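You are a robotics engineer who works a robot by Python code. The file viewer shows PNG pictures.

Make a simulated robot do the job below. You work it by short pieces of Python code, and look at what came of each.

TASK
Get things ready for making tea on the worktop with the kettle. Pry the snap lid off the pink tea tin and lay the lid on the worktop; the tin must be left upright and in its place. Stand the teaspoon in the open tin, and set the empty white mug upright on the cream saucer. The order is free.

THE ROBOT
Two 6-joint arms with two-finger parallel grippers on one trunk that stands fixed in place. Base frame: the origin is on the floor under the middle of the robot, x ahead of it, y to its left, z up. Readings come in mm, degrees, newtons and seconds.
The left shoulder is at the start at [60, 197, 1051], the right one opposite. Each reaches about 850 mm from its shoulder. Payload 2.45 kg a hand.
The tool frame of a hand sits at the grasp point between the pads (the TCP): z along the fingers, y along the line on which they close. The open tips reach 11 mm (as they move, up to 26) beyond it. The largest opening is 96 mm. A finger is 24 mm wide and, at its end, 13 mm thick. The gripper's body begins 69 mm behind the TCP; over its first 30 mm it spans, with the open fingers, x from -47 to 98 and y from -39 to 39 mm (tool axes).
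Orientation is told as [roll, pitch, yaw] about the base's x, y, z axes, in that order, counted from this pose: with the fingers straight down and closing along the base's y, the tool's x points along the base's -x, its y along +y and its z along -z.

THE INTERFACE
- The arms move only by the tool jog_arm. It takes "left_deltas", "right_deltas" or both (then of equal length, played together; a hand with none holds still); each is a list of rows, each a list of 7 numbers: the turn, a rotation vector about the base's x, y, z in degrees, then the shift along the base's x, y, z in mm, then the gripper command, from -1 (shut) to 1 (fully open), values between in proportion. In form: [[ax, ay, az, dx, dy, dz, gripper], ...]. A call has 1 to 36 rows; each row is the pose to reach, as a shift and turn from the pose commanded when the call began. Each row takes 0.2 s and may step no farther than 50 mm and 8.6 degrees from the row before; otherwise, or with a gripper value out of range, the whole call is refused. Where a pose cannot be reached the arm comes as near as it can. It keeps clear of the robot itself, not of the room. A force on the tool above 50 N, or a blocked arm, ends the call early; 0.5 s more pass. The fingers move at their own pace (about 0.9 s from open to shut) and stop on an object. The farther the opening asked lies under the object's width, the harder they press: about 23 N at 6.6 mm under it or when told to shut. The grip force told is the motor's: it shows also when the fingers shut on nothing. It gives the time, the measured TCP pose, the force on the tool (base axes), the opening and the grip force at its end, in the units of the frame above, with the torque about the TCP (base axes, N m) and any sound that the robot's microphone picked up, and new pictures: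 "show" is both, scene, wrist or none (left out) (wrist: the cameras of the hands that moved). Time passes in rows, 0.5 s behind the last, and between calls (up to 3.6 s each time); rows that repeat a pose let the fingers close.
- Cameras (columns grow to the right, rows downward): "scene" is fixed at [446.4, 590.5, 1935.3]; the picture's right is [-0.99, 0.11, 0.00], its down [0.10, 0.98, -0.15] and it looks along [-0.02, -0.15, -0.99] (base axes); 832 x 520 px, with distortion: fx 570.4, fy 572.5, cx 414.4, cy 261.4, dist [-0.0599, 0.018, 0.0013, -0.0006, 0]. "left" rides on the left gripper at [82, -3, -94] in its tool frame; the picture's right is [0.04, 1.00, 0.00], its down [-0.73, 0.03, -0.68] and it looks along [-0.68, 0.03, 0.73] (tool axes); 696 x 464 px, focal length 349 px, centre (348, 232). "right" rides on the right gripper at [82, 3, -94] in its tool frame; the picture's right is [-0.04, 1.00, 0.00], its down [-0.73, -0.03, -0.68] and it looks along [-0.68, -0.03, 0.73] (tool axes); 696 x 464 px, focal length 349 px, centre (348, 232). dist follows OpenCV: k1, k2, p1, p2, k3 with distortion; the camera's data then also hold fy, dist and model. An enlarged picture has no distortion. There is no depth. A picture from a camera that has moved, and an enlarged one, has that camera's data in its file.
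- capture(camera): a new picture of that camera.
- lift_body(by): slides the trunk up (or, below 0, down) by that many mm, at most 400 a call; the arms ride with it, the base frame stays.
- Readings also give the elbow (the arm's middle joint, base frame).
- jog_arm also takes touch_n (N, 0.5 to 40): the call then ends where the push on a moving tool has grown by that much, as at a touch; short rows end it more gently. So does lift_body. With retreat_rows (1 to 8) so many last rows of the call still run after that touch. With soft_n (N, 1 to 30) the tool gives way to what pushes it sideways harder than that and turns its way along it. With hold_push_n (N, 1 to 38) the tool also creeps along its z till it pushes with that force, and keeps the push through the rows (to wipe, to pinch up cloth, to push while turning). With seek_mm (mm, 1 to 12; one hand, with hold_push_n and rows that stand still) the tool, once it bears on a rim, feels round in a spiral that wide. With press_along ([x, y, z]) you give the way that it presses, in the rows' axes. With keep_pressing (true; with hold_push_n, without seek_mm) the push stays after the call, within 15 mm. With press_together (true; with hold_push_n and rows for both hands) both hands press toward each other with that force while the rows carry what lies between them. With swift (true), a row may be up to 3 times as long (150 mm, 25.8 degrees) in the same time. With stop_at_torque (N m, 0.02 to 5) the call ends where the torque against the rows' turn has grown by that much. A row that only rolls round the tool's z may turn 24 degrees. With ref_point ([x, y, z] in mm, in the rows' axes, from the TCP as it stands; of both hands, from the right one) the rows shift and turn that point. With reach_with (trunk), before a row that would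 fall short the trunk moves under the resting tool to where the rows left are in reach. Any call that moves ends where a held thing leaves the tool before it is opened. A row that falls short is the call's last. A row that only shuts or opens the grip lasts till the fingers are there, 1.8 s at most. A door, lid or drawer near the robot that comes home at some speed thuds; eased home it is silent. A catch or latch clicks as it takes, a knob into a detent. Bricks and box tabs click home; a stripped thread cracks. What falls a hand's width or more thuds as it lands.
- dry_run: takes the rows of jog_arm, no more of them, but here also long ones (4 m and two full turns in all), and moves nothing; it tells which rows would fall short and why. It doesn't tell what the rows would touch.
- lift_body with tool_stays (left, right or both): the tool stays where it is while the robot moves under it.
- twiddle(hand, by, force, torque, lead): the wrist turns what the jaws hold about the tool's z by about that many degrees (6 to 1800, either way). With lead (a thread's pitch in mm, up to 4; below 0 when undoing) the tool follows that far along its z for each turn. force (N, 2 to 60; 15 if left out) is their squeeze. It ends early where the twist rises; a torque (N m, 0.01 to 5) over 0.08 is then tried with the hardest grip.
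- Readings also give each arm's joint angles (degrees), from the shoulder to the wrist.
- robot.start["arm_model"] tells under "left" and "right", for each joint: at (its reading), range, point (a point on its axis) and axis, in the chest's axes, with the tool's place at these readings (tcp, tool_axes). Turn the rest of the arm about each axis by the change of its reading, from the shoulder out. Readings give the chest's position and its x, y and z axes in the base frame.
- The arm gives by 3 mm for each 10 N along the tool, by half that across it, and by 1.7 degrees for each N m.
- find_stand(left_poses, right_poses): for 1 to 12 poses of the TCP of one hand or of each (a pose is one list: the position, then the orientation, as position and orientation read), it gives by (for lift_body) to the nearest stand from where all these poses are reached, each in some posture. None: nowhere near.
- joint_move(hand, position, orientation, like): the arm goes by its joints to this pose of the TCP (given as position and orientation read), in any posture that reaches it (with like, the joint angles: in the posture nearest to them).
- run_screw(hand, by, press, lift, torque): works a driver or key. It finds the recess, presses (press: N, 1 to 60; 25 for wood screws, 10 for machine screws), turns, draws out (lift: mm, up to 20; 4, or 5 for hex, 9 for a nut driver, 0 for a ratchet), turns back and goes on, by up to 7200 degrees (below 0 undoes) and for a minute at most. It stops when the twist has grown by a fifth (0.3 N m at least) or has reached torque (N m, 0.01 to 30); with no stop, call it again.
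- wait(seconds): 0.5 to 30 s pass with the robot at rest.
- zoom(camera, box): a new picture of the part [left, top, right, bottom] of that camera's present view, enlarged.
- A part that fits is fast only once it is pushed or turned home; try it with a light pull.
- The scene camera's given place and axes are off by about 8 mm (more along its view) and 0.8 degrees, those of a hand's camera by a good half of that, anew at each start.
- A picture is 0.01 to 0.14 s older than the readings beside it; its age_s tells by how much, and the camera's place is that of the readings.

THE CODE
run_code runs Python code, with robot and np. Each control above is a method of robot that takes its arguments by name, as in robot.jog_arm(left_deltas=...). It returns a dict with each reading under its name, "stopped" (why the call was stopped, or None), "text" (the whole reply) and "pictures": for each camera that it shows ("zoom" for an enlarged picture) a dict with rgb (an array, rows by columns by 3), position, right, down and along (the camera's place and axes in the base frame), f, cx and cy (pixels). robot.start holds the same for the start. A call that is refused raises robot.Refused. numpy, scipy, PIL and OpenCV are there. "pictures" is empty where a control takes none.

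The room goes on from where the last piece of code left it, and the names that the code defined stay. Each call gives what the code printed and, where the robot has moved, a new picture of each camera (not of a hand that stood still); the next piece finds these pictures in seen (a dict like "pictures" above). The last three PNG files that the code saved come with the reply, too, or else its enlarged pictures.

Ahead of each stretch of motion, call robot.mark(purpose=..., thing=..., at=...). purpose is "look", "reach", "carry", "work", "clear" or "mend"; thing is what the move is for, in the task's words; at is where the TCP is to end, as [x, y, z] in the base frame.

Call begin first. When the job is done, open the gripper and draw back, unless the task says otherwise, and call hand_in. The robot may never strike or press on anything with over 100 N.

Request:
begin()

```text
The code runs in /workdir/runs/start0.
t: 0.0
left_position: [313.0, 362.8, 1213.4]
left_orientation: [0.1, 0.0, 0.0]
left_wrist_force: [-1.5, 0.3, -0.6]
left_moment: [-0.02, 0.01, 0.01]
left_gripper_width: 96.1
left_finger_force: 0.1
left_joint angles: [5.3, -9.7, 0.0, 90.1, -20.1, 97.2, -8.3]
left_elbow: [36.6, 310.4, 1368.1]
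right_position: [432.4, 80.5, 1156.0]
right_orientation: [0.1, 0.0, 0.1]
right_wrist_force: [0.3, -0.4, 0.8]
right_moment: [0.01, -0.01, 0.01]
right_gripper_width: 96.0
right_finger_force: 0.0
right_joint angles: [-45.2, 39.3, 0.0, 62.3, -14.0, 92.8, 46.3]
right_elbow: [228.7, -120.0, 1330.7]
trunk travel left (down, up): [-526.0, 64.0]
chest position: [0.0, -0.1, 1049.4]
chest axes: [[1.0, 0.0004, -0.0004], [-0.0004, 1.0, 0.0], [0.0004, 0.0, 1.0]]
at 0 s; pictures: scene, right, left
```

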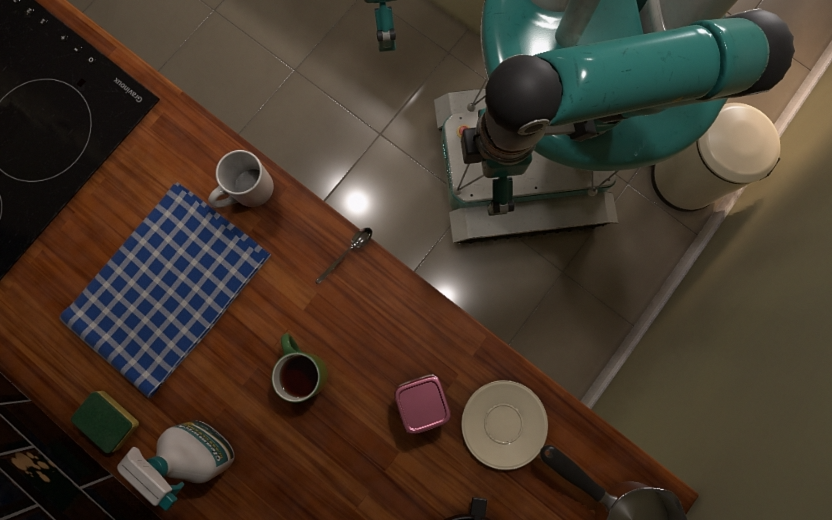

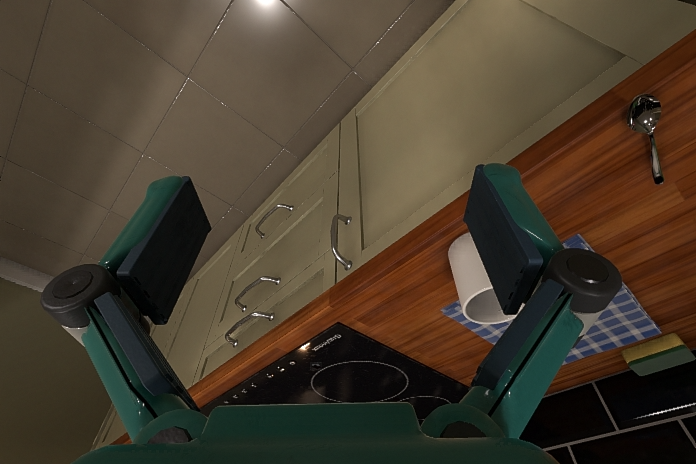

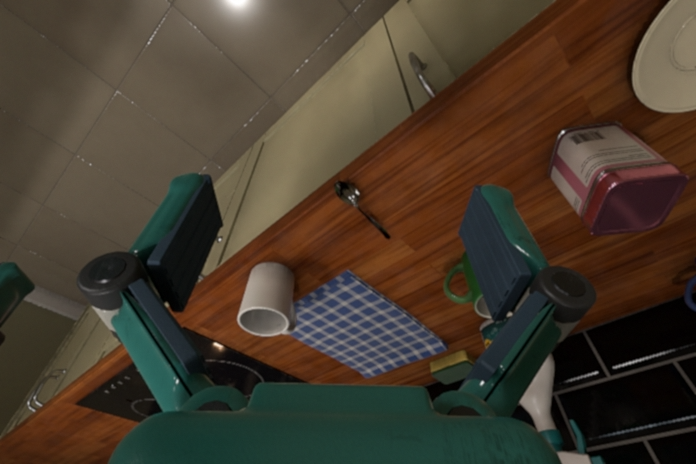

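```python
from PIL import Image
print(robot.start.keys())
print(robot.start['arm_model'])
S=robot.start['pictures']
for k,p in S.items():
    print(k,{a:b for a,b in p.items() if a!='rgb'})
z1=robot.zoom(camera='scene',box=[370,350,490,450])
z2=robot.zoom(camera='left',box=[530,100,696,250])
z3=robot.zoom(camera='scene',box=[290,210,400,300])
```

```text
dict_keys(['stopped', 'text', 't', 'left_position', 'left_orientation', 'left_wrist_force', 'left_moment', 'left_gripper_width', 'left_finger_force', 'left_joint angles', 'left_elbow', 'right_position', 'right_orientation', 'right_wrist_force', 'right_moment', 'right_gripper_width', 'right_finger_force', 'right_joint angles', 'right_elbow', 'trunk travel left (down, up)', 'chest position', 'chest axes', 'pictures', 'arm_model'])
{'left': {'at': [5.31, -9.72, 0.0, 90.12, -20.09, 97.17, -8.26], 'range': [[-129.0, 129.0], [-84.0, 118.0], [0.0, 0.0], [2.0, 147.0], [-164.0, 164.0], [-115.0, 115.0], [-172.0, 172.0]], 'point': [[59.6, 142.9, -147.0], [59.6, 197.2, 1.5], [42.6, 229.6, 95.0], [38.0, 310.5, 317.8], [121.7, 335.0, 362.3], [312.1, 362.7, 386.7], [312.1, 362.7, 316.7]], 'axis': [[-0.0004, 0.3429, 0.9394], [-0.0925, 0.9353, -0.3414], [0.0, 0.0, 0.0], [-0.0925, 0.9353, -0.3414], [-0.9817, -0.143, -0.1257], [-0.144, 0.9896, -0.0007], [-0.001, 0.0006, 1.0]], 'slides': [False, False, False, False, False, False, False], 'tcp': [312.3, 362.6, 165.1], 'tool_axes': [[-1.0, -0.0003, -0.001], [-0.0003, 1.0, -0.0006], [0.001, -0.0006, -1.0]]}, 'right': {'at': [-45.2, 39.31, 0.0, 62.33, -13.99, 92.8, 46.26], 'range': [[-129.0, 129.0], [-84.0, 118.0], [0.0, 0.0], [2.0, 147.0], [-164.0, 164.0], [-115.0, 115.0], [-172.0, 172.0]], 'point': [[59.6, -143.0, -147.0], [59.6, -197.2, 1.5], [104.4, -181.5, 90.0], [228.3, -118.7, 282.1], [296.3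, -59.9, 321.0], [430.1, 80.1, 330.5], [430.1, 80.1, 260.5]], 'axis': [[0.0004, 0.3429, -0.9394], [-0.7097, 0.6619, 0.2414], [0.0, 0.0, 0.0], [-0.7097, 0.6619, 0.2414], [0.6901, 0.722, 0.0491], [-0.7229, 0.691, 0.0], [0.0002, 0.0002, -1.0]], 'slides': [False, False, False, False, False, False, False], 'tcp': [430.2, 80.1, 108.9], 'tool_axes': [[-1.0, -0.0005, -0.0002], [-0.0005, 1.0, 0.0002], [0.0002, 0.0002, -1.0]]}}
scene {'position': array([ 446.4,  590.5, 1935.3]), 'right': array([-0.9944,  0.1058,  0.    ]), 'down': array([ 0.1046,  0.9829, -0.1515]), 'along': array([-0.016 , -0.1506, -0.9885]), 'f': 570.4, 'cx': 414.4, 'cy': 261.4, 'fy': 572.5, 'dist': array([-0.0599,  0.018 ,  0.0013, -0.0006,  0.    ]), 'model': 'radial', 'age_s': 0.045}
right {'position': array([ 350.5,   83.2, 1250.5]), 'right': array([0.0391, 0.9992, 0.0015]), 'down': array([ 0.7338, -0.0297,  0.6787]), 'along': array([ 0.6782, -0.0255, -0.7344]), 'f': 349.0, 'cx': 348.0, 'cy': 232.0, 'age_s': 0.025}
left {'position': array([ 231.2,  359.5, 1307.5]), 'right': array([-4.080e-02,  9.992e-01,  1.000e-04]), 'down': array([0.7336, 0.0299, 0.6789]), 'along': array([ 0.6784,  0.0278, -0.7342]), 'f': 349.0, 'cx': 348.0, 'cy': 232.0, 'age_s': 0.017}
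at 0 s; pictures: 002_zoom.png, 003_zoom.png, 004_zoom.png
```

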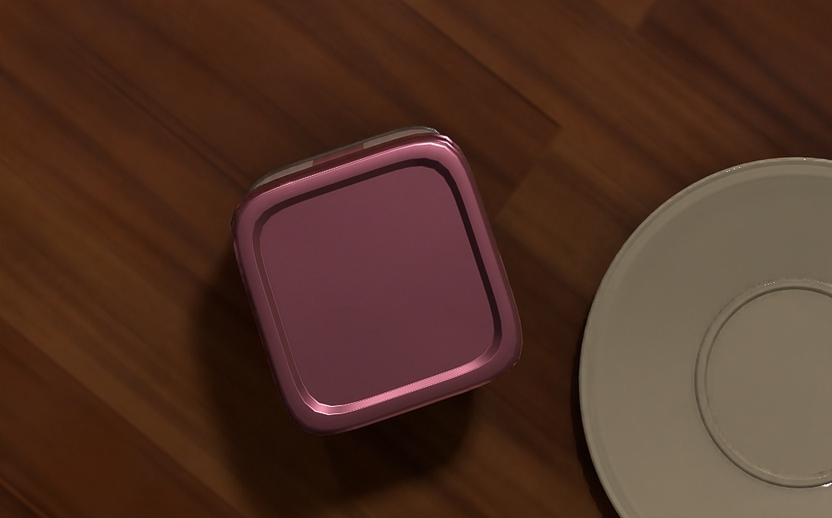

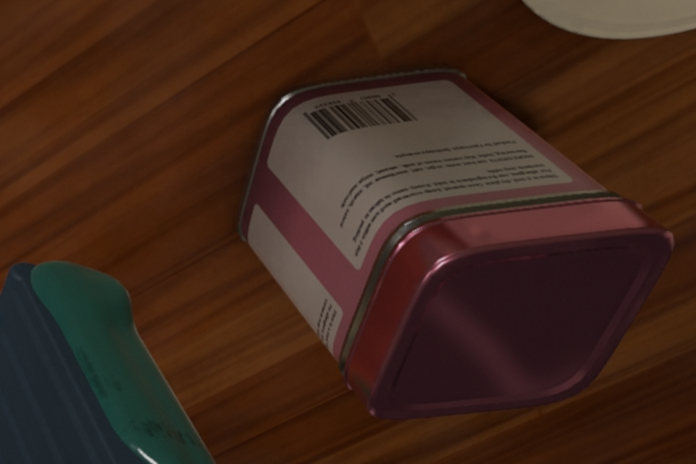

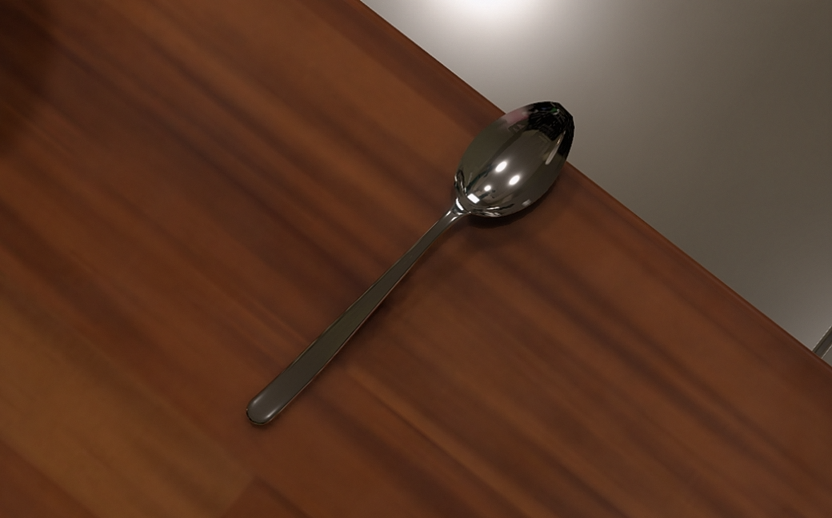

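```python
import cv2
from scipy.spatial.transform import Rotation as Rot
def ray(p,u,v):
    fy=p.get('fy',p['f'])
    if 'dist' in p and p['dist'] is not None and np.any(p['dist']):
        K=np.array([[p['f'],0,p['cx']],[0,fy,p['cy']],[0,0,1]])
        x,y=cv2.undistortPoints(np.array([[[u,v]]],float),K,np.array(p['dist'],float))[0,0]
    else:
        x,y=(u-p['cx'])/p['f'],(v-p['cy'])/fy
    d=x*np.array(p['right'])+y*np.array(p['down'])+np.array(p['along'])
    return np.array(p['position'],float),d/np.linalg.norm(d)
def onz(p,u,v,z):
    o,d=ray(p,u,v); return o+d*(z-o[2])/d[2]
def tri(*obs):
    A=np.zeros((3,3));b=np.zeros(3);rs=[ray(*o) for o in obs]
    for o,d in rs:
        M=np.eye(3)-np.outer(d,d);A+=M;b+=M@o
    P=np.linalg.solve(A,b)
    return P.round(1),[round(float(np.linalg.norm(np.cross(P-o,d))),1) for o,d in rs]
def proj(p,P):
    q=np.array(P,float)-p['position'];z=q@p['along'];x=q@p['right']/z;y=q@p['down']/z
    if 'dist' in p and p['dist'] is not None and np.any(p['dist']):
        k1,k2,p1,p2,k3=p['dist'];r=x*x+y*y;f=1+k1*r+k2*r*r
        x,y=x*f+2*p1*x*y+p2*(r+2*x*x),y*f+p1*(r+2*y*y)+2*p2*x*y
    return np.array([p['cx']+p['f']*x,p['cy']+p.get('fy',p['f'])*y]).T
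Z1,Z2,Z3=[z['pictures']['zoom'] for z in (z1,z2,z3)]
print({a:b for a,b in Z1.items() if a!='rgb'})
Z4=robot.zoom(camera='left',box=[310,170,420,245])['pictures']['zoom']
Z5=robot.zoom(camera='right',box=[560,90,696,190])['pictures']['zoom']
Z6=robot.zoom(camera='scene',box=[180,135,310,220])['pictures']['zoom']
```

```text
{'position': array([ 446.4,  590.5, 1935.3]), 'right': array([-0.9944,  0.1058,  0.    ]), 'down': array([ 0.1046,  0.9829, -0.1515]), 'along': array([-0.016 , -0.1506, -0.9885]), 'f': 2936.3, 'cx': 334.9, 'cy': -454.8, 'age_s': 0.045}
at 0 s; pictures: 005_zoom.png, 006_zoom.png, 007_zoom.png
```

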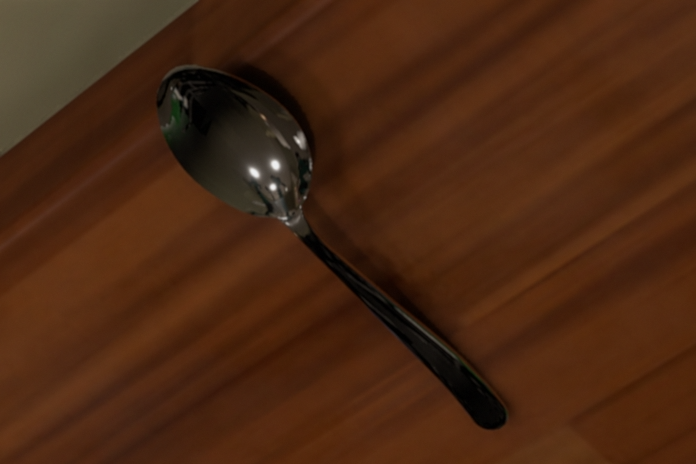

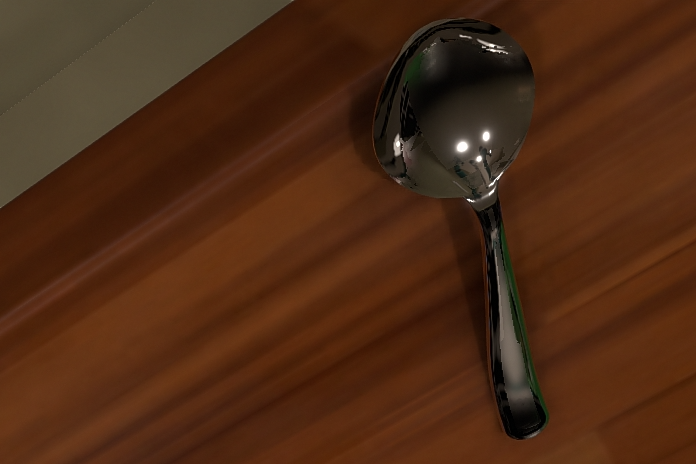

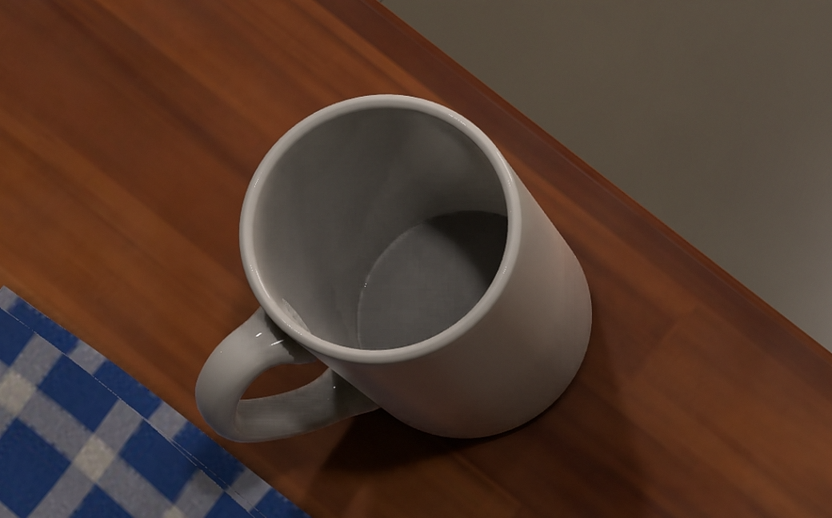

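```python
Z7=robot.zoom(camera='left',box=[205,255,340,345])['pictures']['zoom']
Z8=robot.zoom(camera='right',box=[410,220,590,340])['pictures']['zoom']
Z9=robot.zoom(camera='scene',box=[380,360,636,520])['pictures']['zoom']
```

```text
at 0 s; pictures: 008_zoom.png, 009_zoom.png, 010_zoom.png
```

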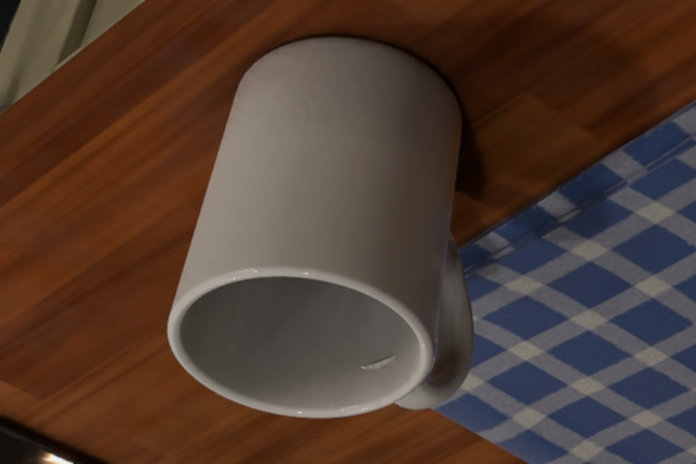

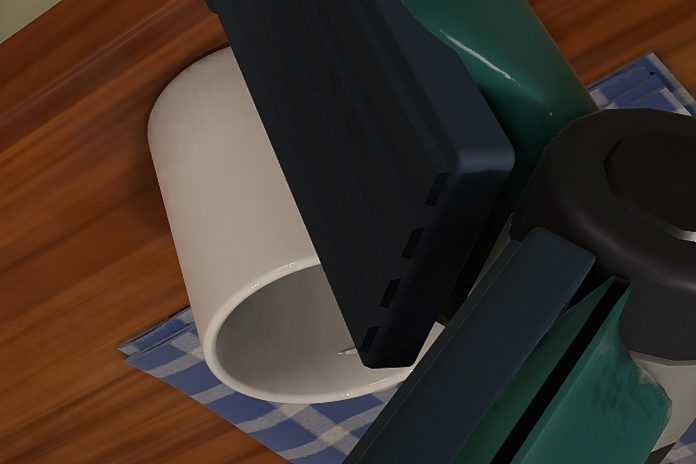

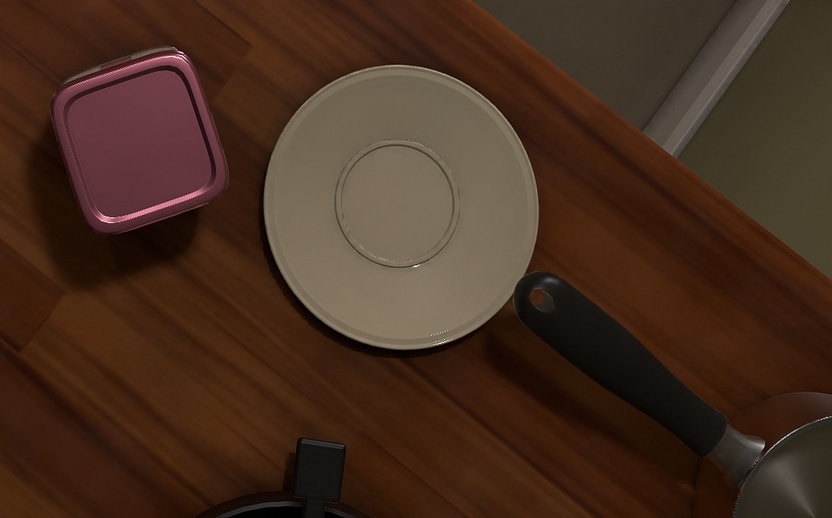

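```python
print('spoon handle end',tri((Z3,253,421),(Z4,499,426),(Z5,528,438)))
print('neck',tri((Z3,462,207),(Z4,294,219),(Z5,483,201)))
print('neck LR',tri((Z4,294,219),(Z5,483,201)))
print('tip',tri((Z3,562,104),(Z4,168,73),(Z5,452,19)))
print('mug rim c',tri((Z6,380,229),(Z7,299,343)))
print('cloth corner',tri((S['scene'],270,254),(S['left'],348,270),(S['right'],578,234)))
print('cloth corner',tri((S['scene'],149,396),(S['left'],446,349),(S['right'],662,333)))
# lid corners
print('lid',tri((Z1,243,209),(Z2,375,412)))
print('lid',tri((Z1,243,209),(Z2,437,263)))
print('lid',tri((Z1,452,143),(Z2,437,263)))
print('lid',tri((Z1,452,143),(Z2,669,236)))
print('lid',tri((Z1,310,428),(Z2,375,412)))
print('lid',tri((Z1,515,363),(Z2,578,397)))
```

```text
spoon handle end (array([611.2, 448.3, 904.2]), [5.7, 7.8, 3.3])
neck (array([537.3, 389.9, 915.4]), [5.0, 6.8, 3.8])
neck LR (array([530.3, 382.8, 925.6]), [2.3, 2.3])
tip (array([499.1, 360.8, 914.6]), [6.3, 7.1, 7.3])
mug rim c (array([716.1, 252.4, 995. ]), [8.4, 8.4])
cloth corner (array([692.8, 385.4, 901.6]), [5.6, 7.6, 3.1])
cloth corner (array([923.2, 614.2, 919.9]), [10.0, 12.6, 3.0])
lid (array([ 484.4,  648.6, 1019.8]), [4.5, 4.5])
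lid (array([468.2, 665.2, 972.9]), [18.0, 18.0])
lid (array([ 419.4,  635.7, 1018.8]), [4.9, 4.9])
lid (array([ 401.4,  645.8, 1056.5]), [17.8, 17.8])
lid (array([491., 698., 993.]), [32.8, 32.8])
lid (array([ 425.6,  684.2, 1060.3]), [25.6, 25.6])
at 0 s; pictures: none, as the robot has not moved
```

```python
def projN(p,P):
    q=P-p['position'];z=q@p['along'];x=q@p['right']/z;y=q@p['down']/z
    if 'dist' in p and p['dist'] is not None and np.any(p['dist']):
        k1,k2,p1,p2,k3=p['dist'];r=x*x+y*y;f=1+k1*r+k2*r*r
        x,y=x*f+2*p1*x*y+p2*(r+2*x*x),y*f+p1*(r+2*y*y)+2*p2*x*y
    u=p['cx']+p['f']*x;v=p['cy']+p.get('fy',p['f'])*y
    u=np.where(z>1,u,-1e4)
    return u,v
X0,X1,Y0,Y1=150,950,100,900
def ortho(ps,z,s=1.5):
    xs=np.arange(X0,X1,1/s);ys=np.arange(Y0,Y1,1/s)
    G=np.stack(list(np.meshgrid(xs,ys[::-1]))+[np.full((len(ys),len(xs)),z)],-1)
    out=np.zeros(G.shape,np.uint8)
    for p in ps:
        u,v=projN(p,G);h,w=p['rgb'].shape[:2]
        m=(u>2)&(u<w-3)&(v>2)&(v<h-3)
        im=cv2.remap(p['rgb'],u.astype(np.float32),v.astype(np.float32),cv2.INTER_LINEAR)
        out[m]=im[m]
    return out,G
def tiles(cam,nx,ny,box=None):
    W,H=(832,520) if cam=='scene' else (696,464)
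    if box is None: box=[0,0,W,H]
    out=[]
    w=(box[2]-box[0])/nx;h=(box[3]-box[1])/ny
    for i in range(nx):
        for j in range(ny):
            b=[max(0,int(box[0]+i*w-4)),max(0,int(box[1]+j*h-3)),min(W,int(box[0]+(i+1)*w+4)),min(H,int(box[1]+(j+1)*h+3))]
            out.append(robot.zoom(camera=cam,box=b)['pictures']['zoom'])
    return out
T0={'scene':tiles('scene',3,3),'left':tiles('left',3,3),'right':tiles('right',3,3)}
for k in T0:
    o,G=ortho(T0[k],902)
    Image.fromarray(np.clip(o*1.6,0,255).astype(np.uint8)).save(f'o_{k}.png')
```

```text
at 0 s; pictures: o_scene.png, o_left.png, o_right.png
```

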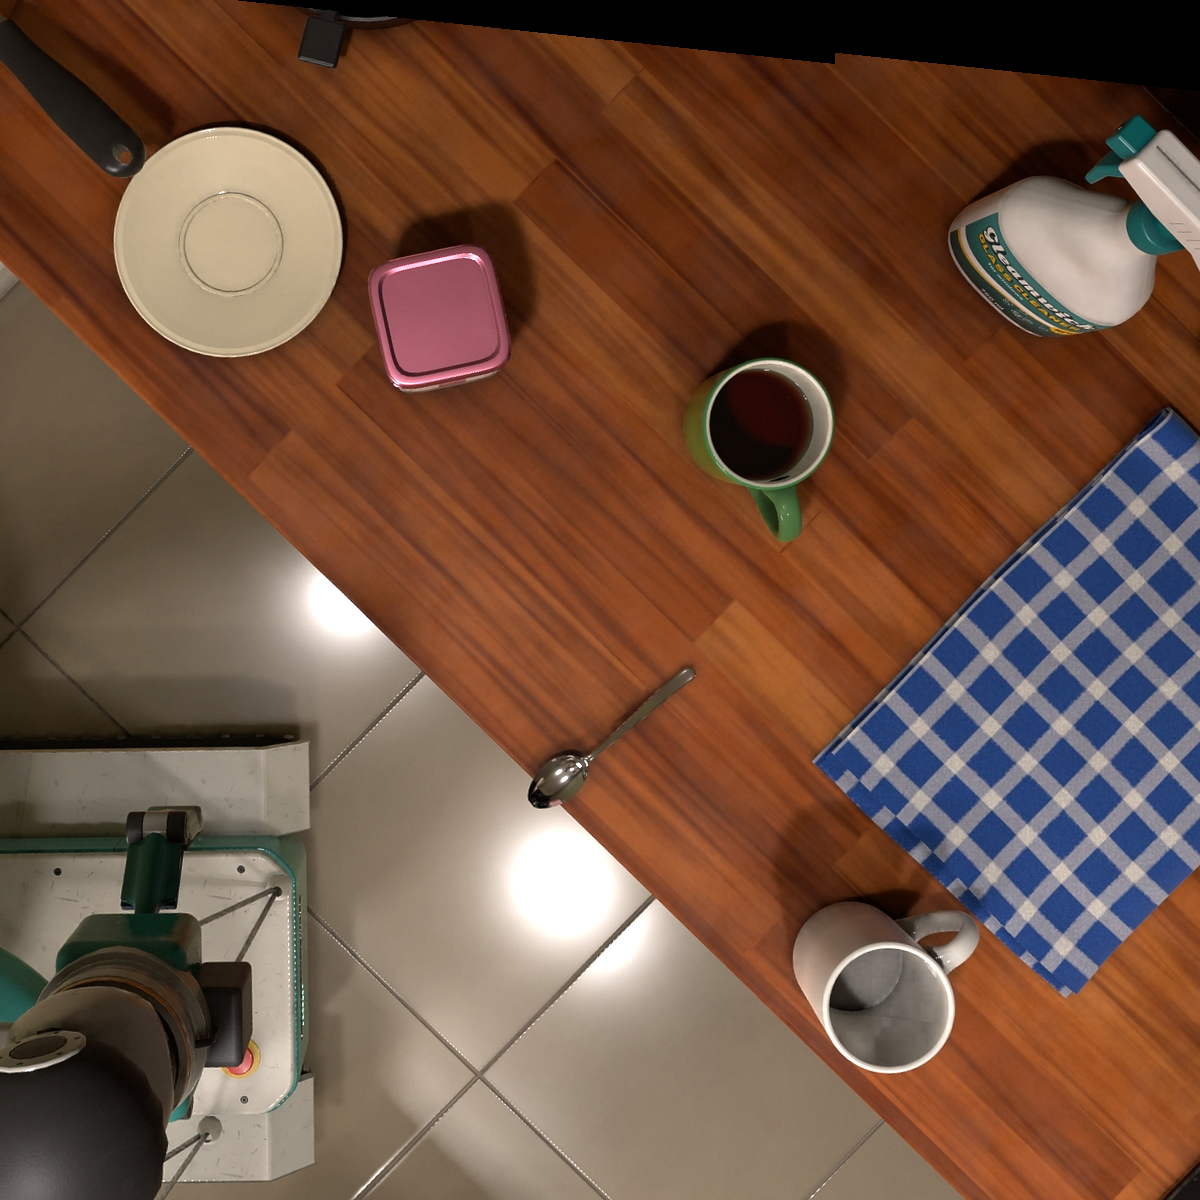

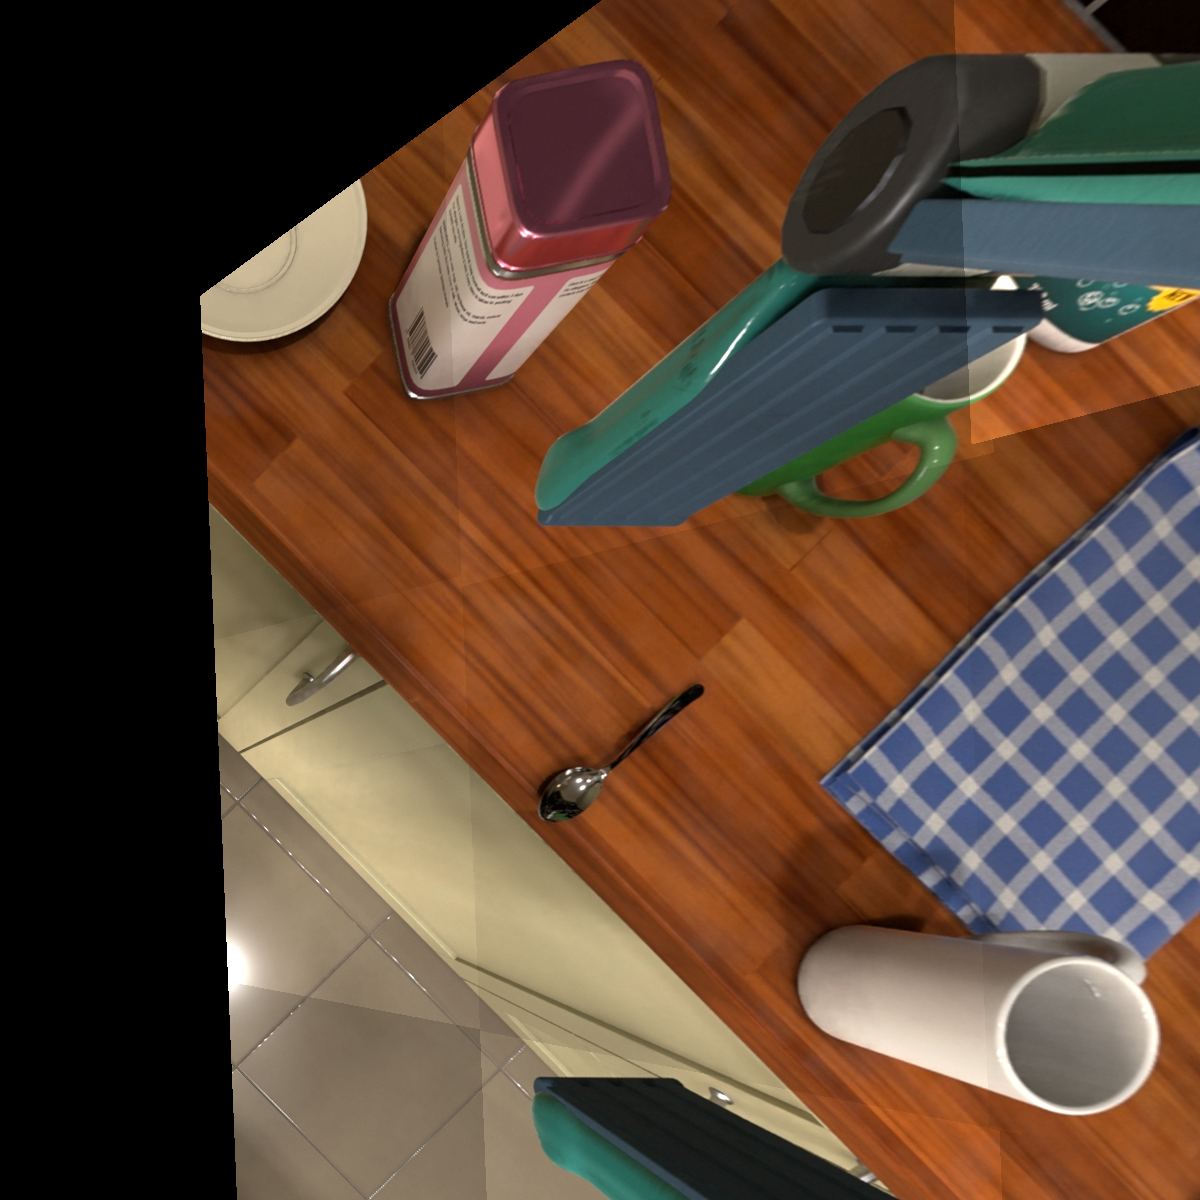

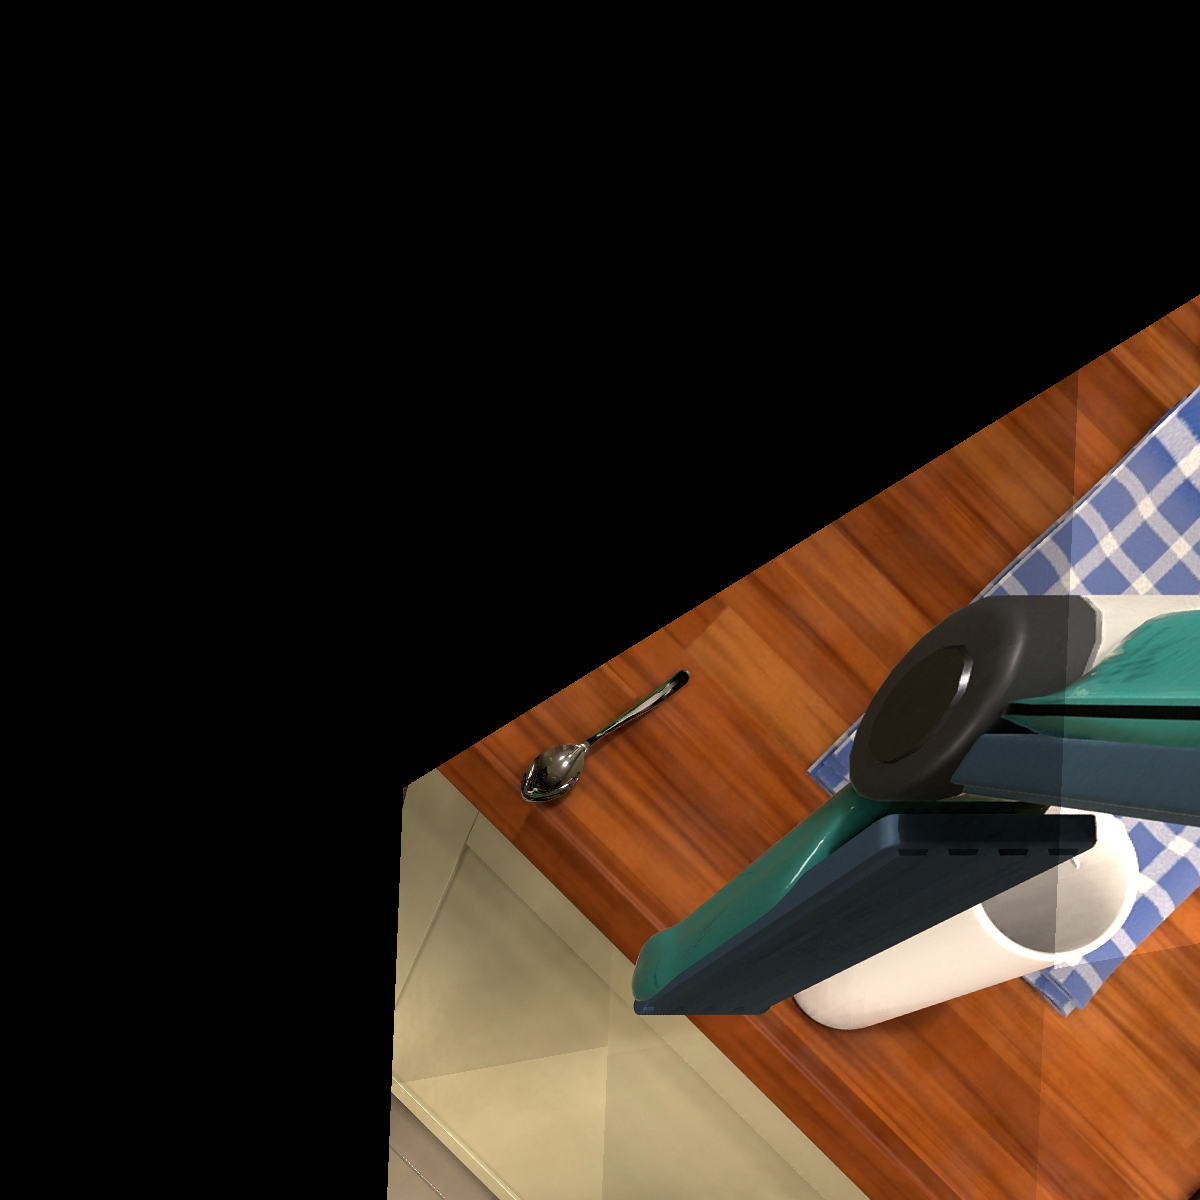

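```python
from scipy.optimize import least_squares
CAL={k:np.zeros(6) for k in ('scene','left','right')}; ZT=902.
def Rof(p):
    M=np.stack([p['right'],p['down'],p['along']],1);U,_,V=np.linalg.svd(M);return U@V
def cor(p,cam,cal=None):
    c=(cal or CAL)[cam];R=Rof(p);R2=R@Rot.from_rotvec(np.radians(c[:3])).as_matrix()
    q=dict(p);q['position']=p['position']+R@c[3:];q['right'],q['down'],q['along']=R2.T
    return q
def camdir(pc,P):
    d=(P-pc['position'])@Rof(pc);return d/np.linalg.norm(d,axis=-1,keepdims=True)
def woodmask(o):
    h=cv2.cvtColor(o,cv2.COLOR_RGB2HSV);return ((h[...,0]>3)&(h[...,0]<19)&(h[...,1]>130)&(h[...,2]>25))
def hp(o):
    g=np.log(o.astype(np.float32).sum(-1)+5);return cv2.GaussianBlur(g,(0,0),1.2)-cv2.GaussianBlur(g,(0,0),7)
def match(A,ca,B,cb,rad=22,hw=34,step=34,s=1.5):
    Ac=[cor(p,ca) for p in A];Bc=[cor(p,cb) for p in B]
    a,G=ortho(Ac,ZT,s);b,_=ortho(Bc,ZT,s)
    top=(G[...,0]+G[...,1]*1.02)>915
    ma=woodmask(a)&top;mb=woodmask(b)&top;ga,gb=hp(a),hp(b);out=[]
    m=hw+rad
    for v in range(m,a.shape[0]-m,step):
        for u in range(m,a.shape[1]-m,step):
            if ma[v-hw-5:v+hw+5,u-hw-5:u+hw+5].mean()<.995 or mb[v-hw-6:v+hw+6,u-hw-6:u+hw+6].mean()<.995: continue
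            r=cv2.matchTemplate(gb[v-m:v+m,u-m:u+m],ga[v-hw:v+hw,u-hw:u+hw],cv2.TM_CCOEFF_NORMED)
            j,i=np.unravel_index(r.argmax(),r.shape)
            if r[j,i]<.8 or min(i,j)<1 or max(i,j)>2*rad-1: continue
            w=r[j-1:j+2,i-1:i+2].astype(float)
            g=np.array([w[1,2]-w[1,0],w[2,1]-w[0,1]])/2
            hxy=(w[2,2]+w[0,0]-w[0,2]-w[2,0])/4
            H=-np.array([[w[1,2]+w[1,0]-2*w[1,1],hxy],[hxy,w[2,1]+w[0,1]-2*w[1,1]]])
            e,V=np.linalg.eigh(H)
            if e[0]<1e-3: continue
            d=np.linalg.solve(H,g)
            if abs(d).max()>1.5: continue
            d=d+[i-rad,j-rad]
            Pa=G[v,u];Pb=Pa+np.array([d[0],-d[1],0])/s
            W=(np.sqrt(np.minimum(e,.1)/.1)[:,None]*V.T)@np.diag([1,-1])
            out.append((camdir(Ac[0],Pa),camdir(Bc[0],Pb),W))
    if not out: return None
    return dict(A=A[0],ca=ca,B=B[0],cb=cb,da=np.array([o[0] for o in out]),db=np.array([o[1] for o in out]),W=np.array([o[2] for o in out]))
def hit(p,cam,cal,d,z):
    q=cor(p,cam,cal);D=d@np.stack([q['right'],q['down'],q['along']]);return q['position']+D*((z-q['position'][2])/D[:,2:3])
EXTRA=[]
def solve(Ms,sig=0.5):
    global CAL,ZT
    def un(x): return {'scene':x[:6],'left':x[6:12],'right':x[12:18]},x[18]
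    def rm(M,cal,z):
        e=(hit(M['A'],M['ca'],cal,M['da'],z)-hit(M['B'],M['cb'],cal,M['db'],z))[:,:2]
        return np.einsum('nij,nj->ni',M['W'],e)
    def f(x):
        cal,z=un(x);r=[]
        for M in Ms:
            e=rm(M,cal,z)/sig;n=np.linalg.norm(e,axis=1,keepdims=True)+1e-9
            r.append((e/n*np.sqrt(np.log1p(n*n))).ravel())
        r+= [cal['scene']/[.5,.5,.5,5,5,9],cal['left']/[.3,.3,.3,3,3,4],cal['right']/[.3,.3,.3,3,3,4]]
        for ex in EXTRA: r.append(np.ravel(ex(cal,z)))
        return np.concatenate(r)
    s=least_squares(f,np.r_[CAL['scene'],CAL['left'],CAL['right'],ZT],x_scale='jac')
    CAL,ZT=un(s.x);sd=np.sqrt(np.diag(np.linalg.inv(s.jac.T@s.jac)))
    print({k:v.round(2) for k,v in CAL.items()},round(ZT,1));print('sd',sd.round(2))
    for M in Ms: print(M['ca'],M['cb'],len(M['da']),np.median(np.linalg.norm(rm(M,CAL,ZT),axis=1)).round(2))
for rad in (28,10,6):
    Ms=[match(T0[a],a,T0[b],b,rad) for a,b in (('scene','left'),('scene','right'),('left','right'))]
    Ms=[m for m in Ms if m]
    solve(Ms,sig=2 if rad>20 else .5)
```

```text
{'scene': array([ 0.56,  0.17,  0.77,  1.41, -2.14, -1.86]), 'left': array([ 0.02,  0.08, -0.27, -0.28, -1.76, -2.21]), 'right': array([-0.04, -0.03,  0.13,  1.15,  1.93,  3.26])} 909.6
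sd [0.28 0.28 0.24 4.29 4.29 7.31 0.2  0.22 0.18 2.48 2.41 3.11 0.2  0.23
 0.17 2.67 2.46 3.24 5.32]
scene left 81 0.13
scene right 36 0.22
left right 19 0.22
{'scene': array([ 0.57,  0.16,  0.78,  1.78, -2.08, -2.39]), 'left': array([ 0.09,  0.1 , -0.3 , -0.73, -1.06, -3.12]), 'right': array([-0.1 , -0.03,  0.19,  1.54,  1.26,  4.36])} 909.7
sd [0.23 0.25 0.2  3.91 3.88 6.89 0.1  0.16 0.15 2.29 2.16 2.83 0.12 0.17
 0.14 2.59 2.26 2.93 4.59]
scene left 76 0.05
scene right 37 0.09
left right 22 0.09
{'scene': array([ 0.57,  0.17,  0.76,  1.51, -2.06, -2.92]), 'left': array([ 0.09,  0.11, -0.32, -0.87, -0.93, -3.25]), 'right': array([-0.14, -0.05,  0.21,  1.67,  1.01,  4.43])} 909.7
sd [0.22 0.24 0.2  3.83 3.84 6.85 0.09 0.16 0.15 2.27 2.14 2.81 0.11 0.16
 0.14 2.58 2.23 2.92 4.54]
scene left 81 0.05
scene right 38 0.07
left right 22 0.07
at 0 s; pictures: none, as the robot has not moved
```

```python
M0=Ms
def C(p,c): return cor(p,{'s':'scene','l':'left','r':'right'}[c])
def circ(P):
    P=np.array(P);A=np.c_[2*P[:,:2],np.ones(len(P))];s=np.linalg.lstsq(A,(P[:,:2]**2).sum(1),rcond=None)[0]
    r=np.sqrt(s[2]+s[0]**2+s[1]**2);return s[:2].round(1),round(2*r,1),np.abs(np.linalg.norm(P[:,:2]-s[:2],axis=1)-r).max().round(1)
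def report():
    z1,z3,z6,z9=[C(p,'s') for p in (Z1,Z3,Z6,Z9)];z2,z4,z7=[C(p,'l') for p in (Z2,Z4,Z7)];z5,z8=[C(p,'r') for p in (Z5,Z8)]
    print('spoon end',tri((z3,253,421),(z4,499,426),(z5,528,438)))
    print('neck',tri((z3,462,207),(z4,294,219),(z5,483,201)))
    print('tip',tri((z3,562,104),(z4,168,73),(z5,452,19)))
    m=tri((z6,380,229),(z7,299,343));print('mug rim c',m)
    for z in (m[0][2]-3,m[0][2],m[0][2]+3):
        print(z,circ([onz(z6,u,v,z) for u,v in [(239,235),(388,94),(522,222),(375,363)]]),circ([onz(z7,u,v,z) for u,v in [(167,328),(275,267),(433,355),(320,418)]]))
    print('mug base',circ([onz(z6,u,v,ZT+3) for u,v in [(592,315),(470,438),(560,396),(583,270),(410,425)]]))
    print('mug handle tip',onz(z6,205,420,ZT+60))
    print('lid',tri((z1,243,209),(z2,375,412)),tri((z1,452,143),(z2,437,263)),tri((z1,515,363),(z2,669,236)),tri((z1,310,428),(z2,578,397)))
    for z in (1015,1020,1025,1030):
        print(z,[onz(z1,u,v,z)[:2].round(1) for u,v in [(345,160),(492,245),(420,402),(262,325)]],[onz(z2,u,v,z)[:2].round(1) for u,v in [(400,335),(555,236),(632,322),(480,414)]])
    print('tin base',[onz(z2,u,v,ZT).round(1) for u,v in [(240,228),(268,115),(300,87),(450,67)]])
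    print('saucer',circ([onz(z9,u,v,ZT+18) for u,v in [(264,207),(400,65),(539,207),(405,350)]]),circ([onz(z9,u,v,ZT+7) for u,v in [(336,204),(398,140),(460,204),(398,268)]]))
    print('pan handle',onz(z9,515,295,ZT+80),'kettle',onz(z9,320,440,ZT+30),onz(z9,320,440,ZT+200))
    s=C(S['scene'],'s')
    print('green',onz(s,296,377,ZT+90),onz(s,287,335,ZT+60))
    print('edge',onz(s,300,184,ZT),onz(s,580,402,ZT))
    print('cloth',[onz(s,u,v,ZT).round(0) for u,v in [(270,254),(149,396),(177,183)]])
    print('spray',onz(s,195,450,ZT+80))
    print('wall floor',onz(s,590,405,0),onz(s,830,65,0))
report()
```

```text
spoon end (array([605.5, 440.4, 912.2]), [1.0, 0.0, 1.0])
neck (array([532.3, 382.9, 923.8]), [0.9, 0.5, 1.1])
tip (array([494.6, 354.3, 923.3]), [2.2, 0.7, 1.9])
mug rim c (array([ 706.8,  247.3, 1003.1]), [0.4, 0.4])
1000.1 (array([707.4, 246.3]), np.float64(80.1), np.float64(0.2)) (array([713.6, 246.2]), np.float64(81.6), np.float64(0.5))
1003.1 (array([706.6, 247.4]), np.float64(79.9), np.float64(0.2)) (array([708.8, 247.3]), np.float64(80.8), np.float64(0.5))
1006.1 (array([705.8, 248.5]), np.float64(79.6), np.float64(0.2)) (array([704.1, 248.4]), np.float64(80.0), np.float64(0.5))
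mug base (array([706.3, 247.3]), np.float64(75.6), np.float64(0.1))
mug handle tip [770.81699653 287.37310738 969.69581005]
lid (array([ 478.5,  640.4, 1025.3]), [0.2, 0.2]) (array([ 413.9,  627.8, 1024.8]), [1.4, 1.4]) (array([ 402.3,  695.5, 1023.1]), [0.4, 0.4]) (array([ 466.1,  706.2, 1027.1]), [0.6, 0.6])
1015 [array([445.8, 630.3]), array([404.1, 661. ]), array([431.8, 704.6]), array([476.9, 676.3])] [array([451.6, 640.2]), array([409.3, 668.2]), array([442.1, 716.8]), array([486.8, 690. ])]
1020 [array([445.8, 630. ]), array([404.3, 660.6]), array([431.9, 704. ]), array([476.7, 675.8])] [array([447.8, 635.5]), array([406.2, 662.9]), array([438.5, 710.7]), array([482.4, 684.3])]
1025 [array([445.8, 629.8]), array([404.5, 660.2]), array([431.9, 703.3]), array([476.5, 675.3])] [array([444. , 630.7]), array([403.2, 657.7]), array([434.9, 704.6]), array([478. , 678.7])]
1030 [array([445.8, 629.6]), array([404.7, 659.8]), array([432. , 702.7]), array([476.4, 674.8])] [array([440.2, 625.9]), array([400.1, 652.4]), array([431.2, 698.5]), array([473.6, 673.1])]
tin base [array([476.6, 639.7, 909.7]), array([423.6, 627.6, 909.7]), array([411.2, 634.8, 909.7]), array([400.3, 689.1, 909.7])]
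saucer (array([303. , 725.9]), np.float64(149.5), np.float64(0.1)) (array([303.2, 726. ]), np.float64(68.0), np.float64(0.0))
pan handle [261.00666515 767.58468559 989.69581005] kettle [364.45786243 837.11094175 939.69581005] [ 378.12068444  794.89450608 1109.69581005]
green [638.69536638 601.63577837 999.69581005] [653.8625936  530.92579104 969.69581005]
edge [619.30584997 251.06827452 909.69581005] [162.48626176 706.65070719 909.69581005]
cloth [array([686., 377., 910.]), array([923., 606., 910.]), array([851., 220., 910.])]
spray [814.785078   698.63344994 989.69581005]
wall floor [-1.18985597e+02  8.24545669e+02  2.27373675e-13] [-1.24988585e+03 -2.85623797e+02 -2.27373675e-13]
at 0 s; pictures: none, as the robot has not moved
```

```python
from scipy.interpolate import PchipInterpolator, CubicSpline
def E(o): return Rot.from_euler('xyz',o,degrees=True)
R0=np.diag([-1.,1,-1])
CUR={h:dict(p=np.array(robot.start[h+'_position'],float),o=np.array(robot.start[h+'_orientation'],float),g=1.) for h in ('left','right')}
def row(h,p,o,g):
    c=CUR[h];return [*np.degrees((E(o)*E(c['o']).inv()).as_rotvec()).tolist(),*(np.array(p,float)-c['p']).tolist(),float(g)]
def dry(h,poses):
    r=robot.dry_run(**{h+'_deltas':[row(h,p,o,1) for p,o in poses]});return r['text']
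print(robot.find_stand(right_poses=[[440,667,965,0,-85,66]])['text'])
for p,o in [([465,480,960],[0,-75,57]),([465,480,960],[0,-75,65]),([445,500,960],[0,-75,60]),([600,345,960],[0,-75,45])]:
    print(p,o,dry('right',[([p[0]-50,p[1]-80,990],o),(p,o)]))
print(dry('left',[([440,667,1080],[0,0,10.5]),([440,667,1025],[0,0,10.5]),([465,480,1025],[0,0,57]),([465,480,1090],[0,0,57])]))
Za=robot.zoom(camera='left',box=[575,150,696,240])['pictures']['zoom']
Zb=robot.zoom(camera='scene',box=[340,0,832,300])['pictures']['zoom']
```

```text
by: None
[465, 480, 960] [0, -75, 57] right hand would fall short: row 1, 2 (row 1: the arm would meet the robot's body; short by 357.0 mm and 91.0 degrees; no clear posture reaches the last pose from here; with reach_with the robot looks for a place from which the rows are in reach)
[465, 480, 960] [0, -75, 65] right hand would fall short: row 1, 2 (row 1: the arm would meet the robot's body; short by 355.0 mm and 95.0 degrees; no clear posture reaches the last pose from here; with reach_with the robot looks for a place from which the rows are in reach)
[445, 500, 960] [0, -75, 60] right hand would fall short: row 1, 2 (row 1: the arm would meet the robot's body; short by 377.0 mm and 93.0 degrees; no clear posture reaches the last pose from here; with reach_with the robot looks for a place from which the rows are in reach)
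[600, 345, 960] [0, -75, 45] right hand would fall short: row 1, 2 (row 1: the arm would meet the robot's body; short by 141.0 mm and 44.0 degrees; no clear posture reaches the last pose from here; with reach_with the robot looks for a place from which the rows are in reach)
left hand would fall short: row 1, 2 (row 1: the arm is stretched; short by 44.0 mm and 1.0 degrees; another posture of the arm reaches the last pose; with reach_with the robot looks for a place from which the rows are in reach)
at 0 s; pictures: scene, 044_zoom.png, 045_zoom.png
```

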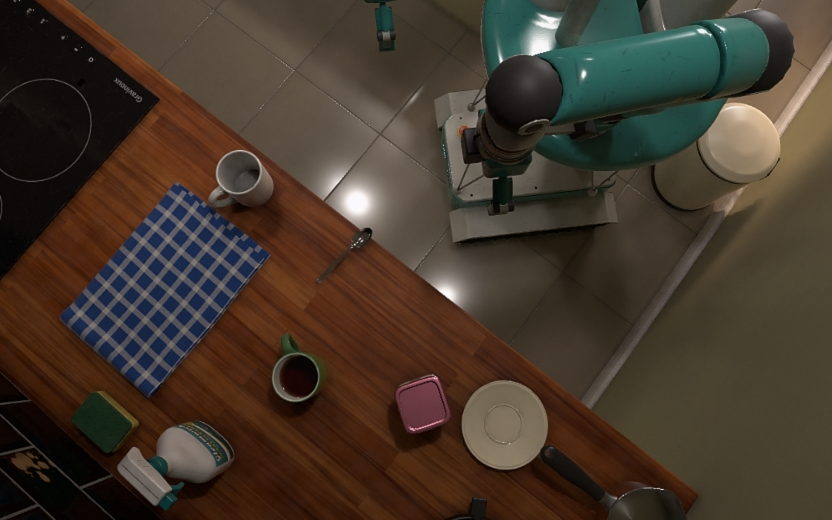

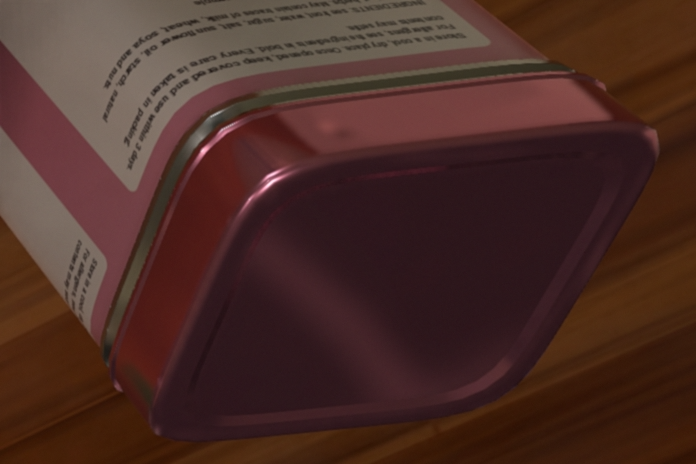

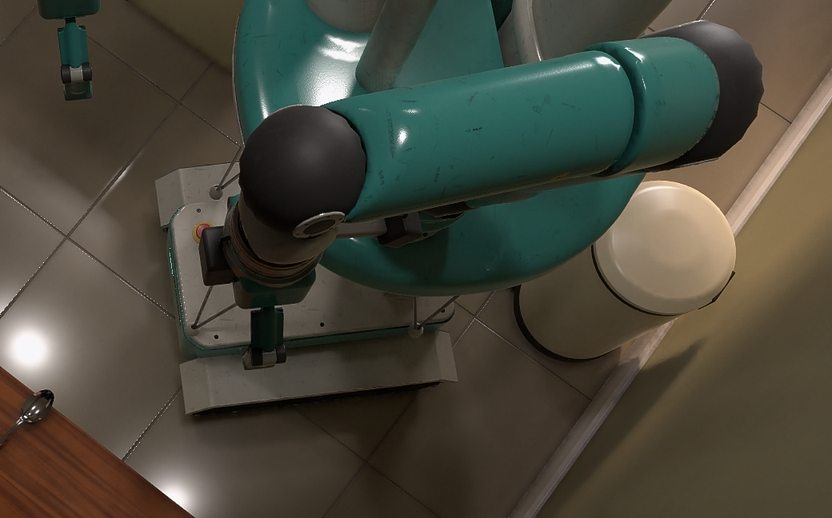

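```python
import time
t0=time.time()
def fs(l=None,r=None):
    k={}
    if l: k['left_poses']=[[float(x) for x in q] for q in l]
    if r: k['right_poses']=[[float(x) for x in q] for q in r]
    return robot.find_stand(**k).get('by')
print('left tin',[fs(l=[[440,667,z,0,pt,10.5]]) for z in (1025,1060,1090) for pt in (0,-15)])
print('right at worktop')
for xy in [(465,480),(540,400),(600,345),(630,310),(780,160)]:
    for pt in (-90,-75,-55):
        print(xy,pt,[fs(r=[[*xy,960,0,pt,yw]]) for yw in (30,45,60,75)],round(time.time()-t0))
```

```text
left tin [None, 0.0, None, None, None, None]
right at worktop
(465, 480) -90 [None, None, None, None] 1
(465, 480) -75 [None, None, None, None] 2
(465, 480) -55 [None, None, None, None] 3
(540, 400) -90 [None, None, None, None] 3
(540, 400) -75 [None, None, None, None] 3
(540, 400) -55 [None, None, None, None] 4
(600, 345) -90 [None, None, None, None] 4
(600, 345) -75 [None, None, None, None] 5
(600, 345) -55 [None, None, None, None] 5
(630, 310) -90 [None, None, None, -100.0] 6
(630, 310) -75 [None, None, None, None] 7
(630, 310) -55 [None, None, None, None] 7
(780, 160) -90 [-100.0, None, None, None] 8
(780, 160) -75 [0.0, None, None, None] 8
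(780, 160) -55 [None, None, None, None] 9
at 0 s; pictures: scene
```

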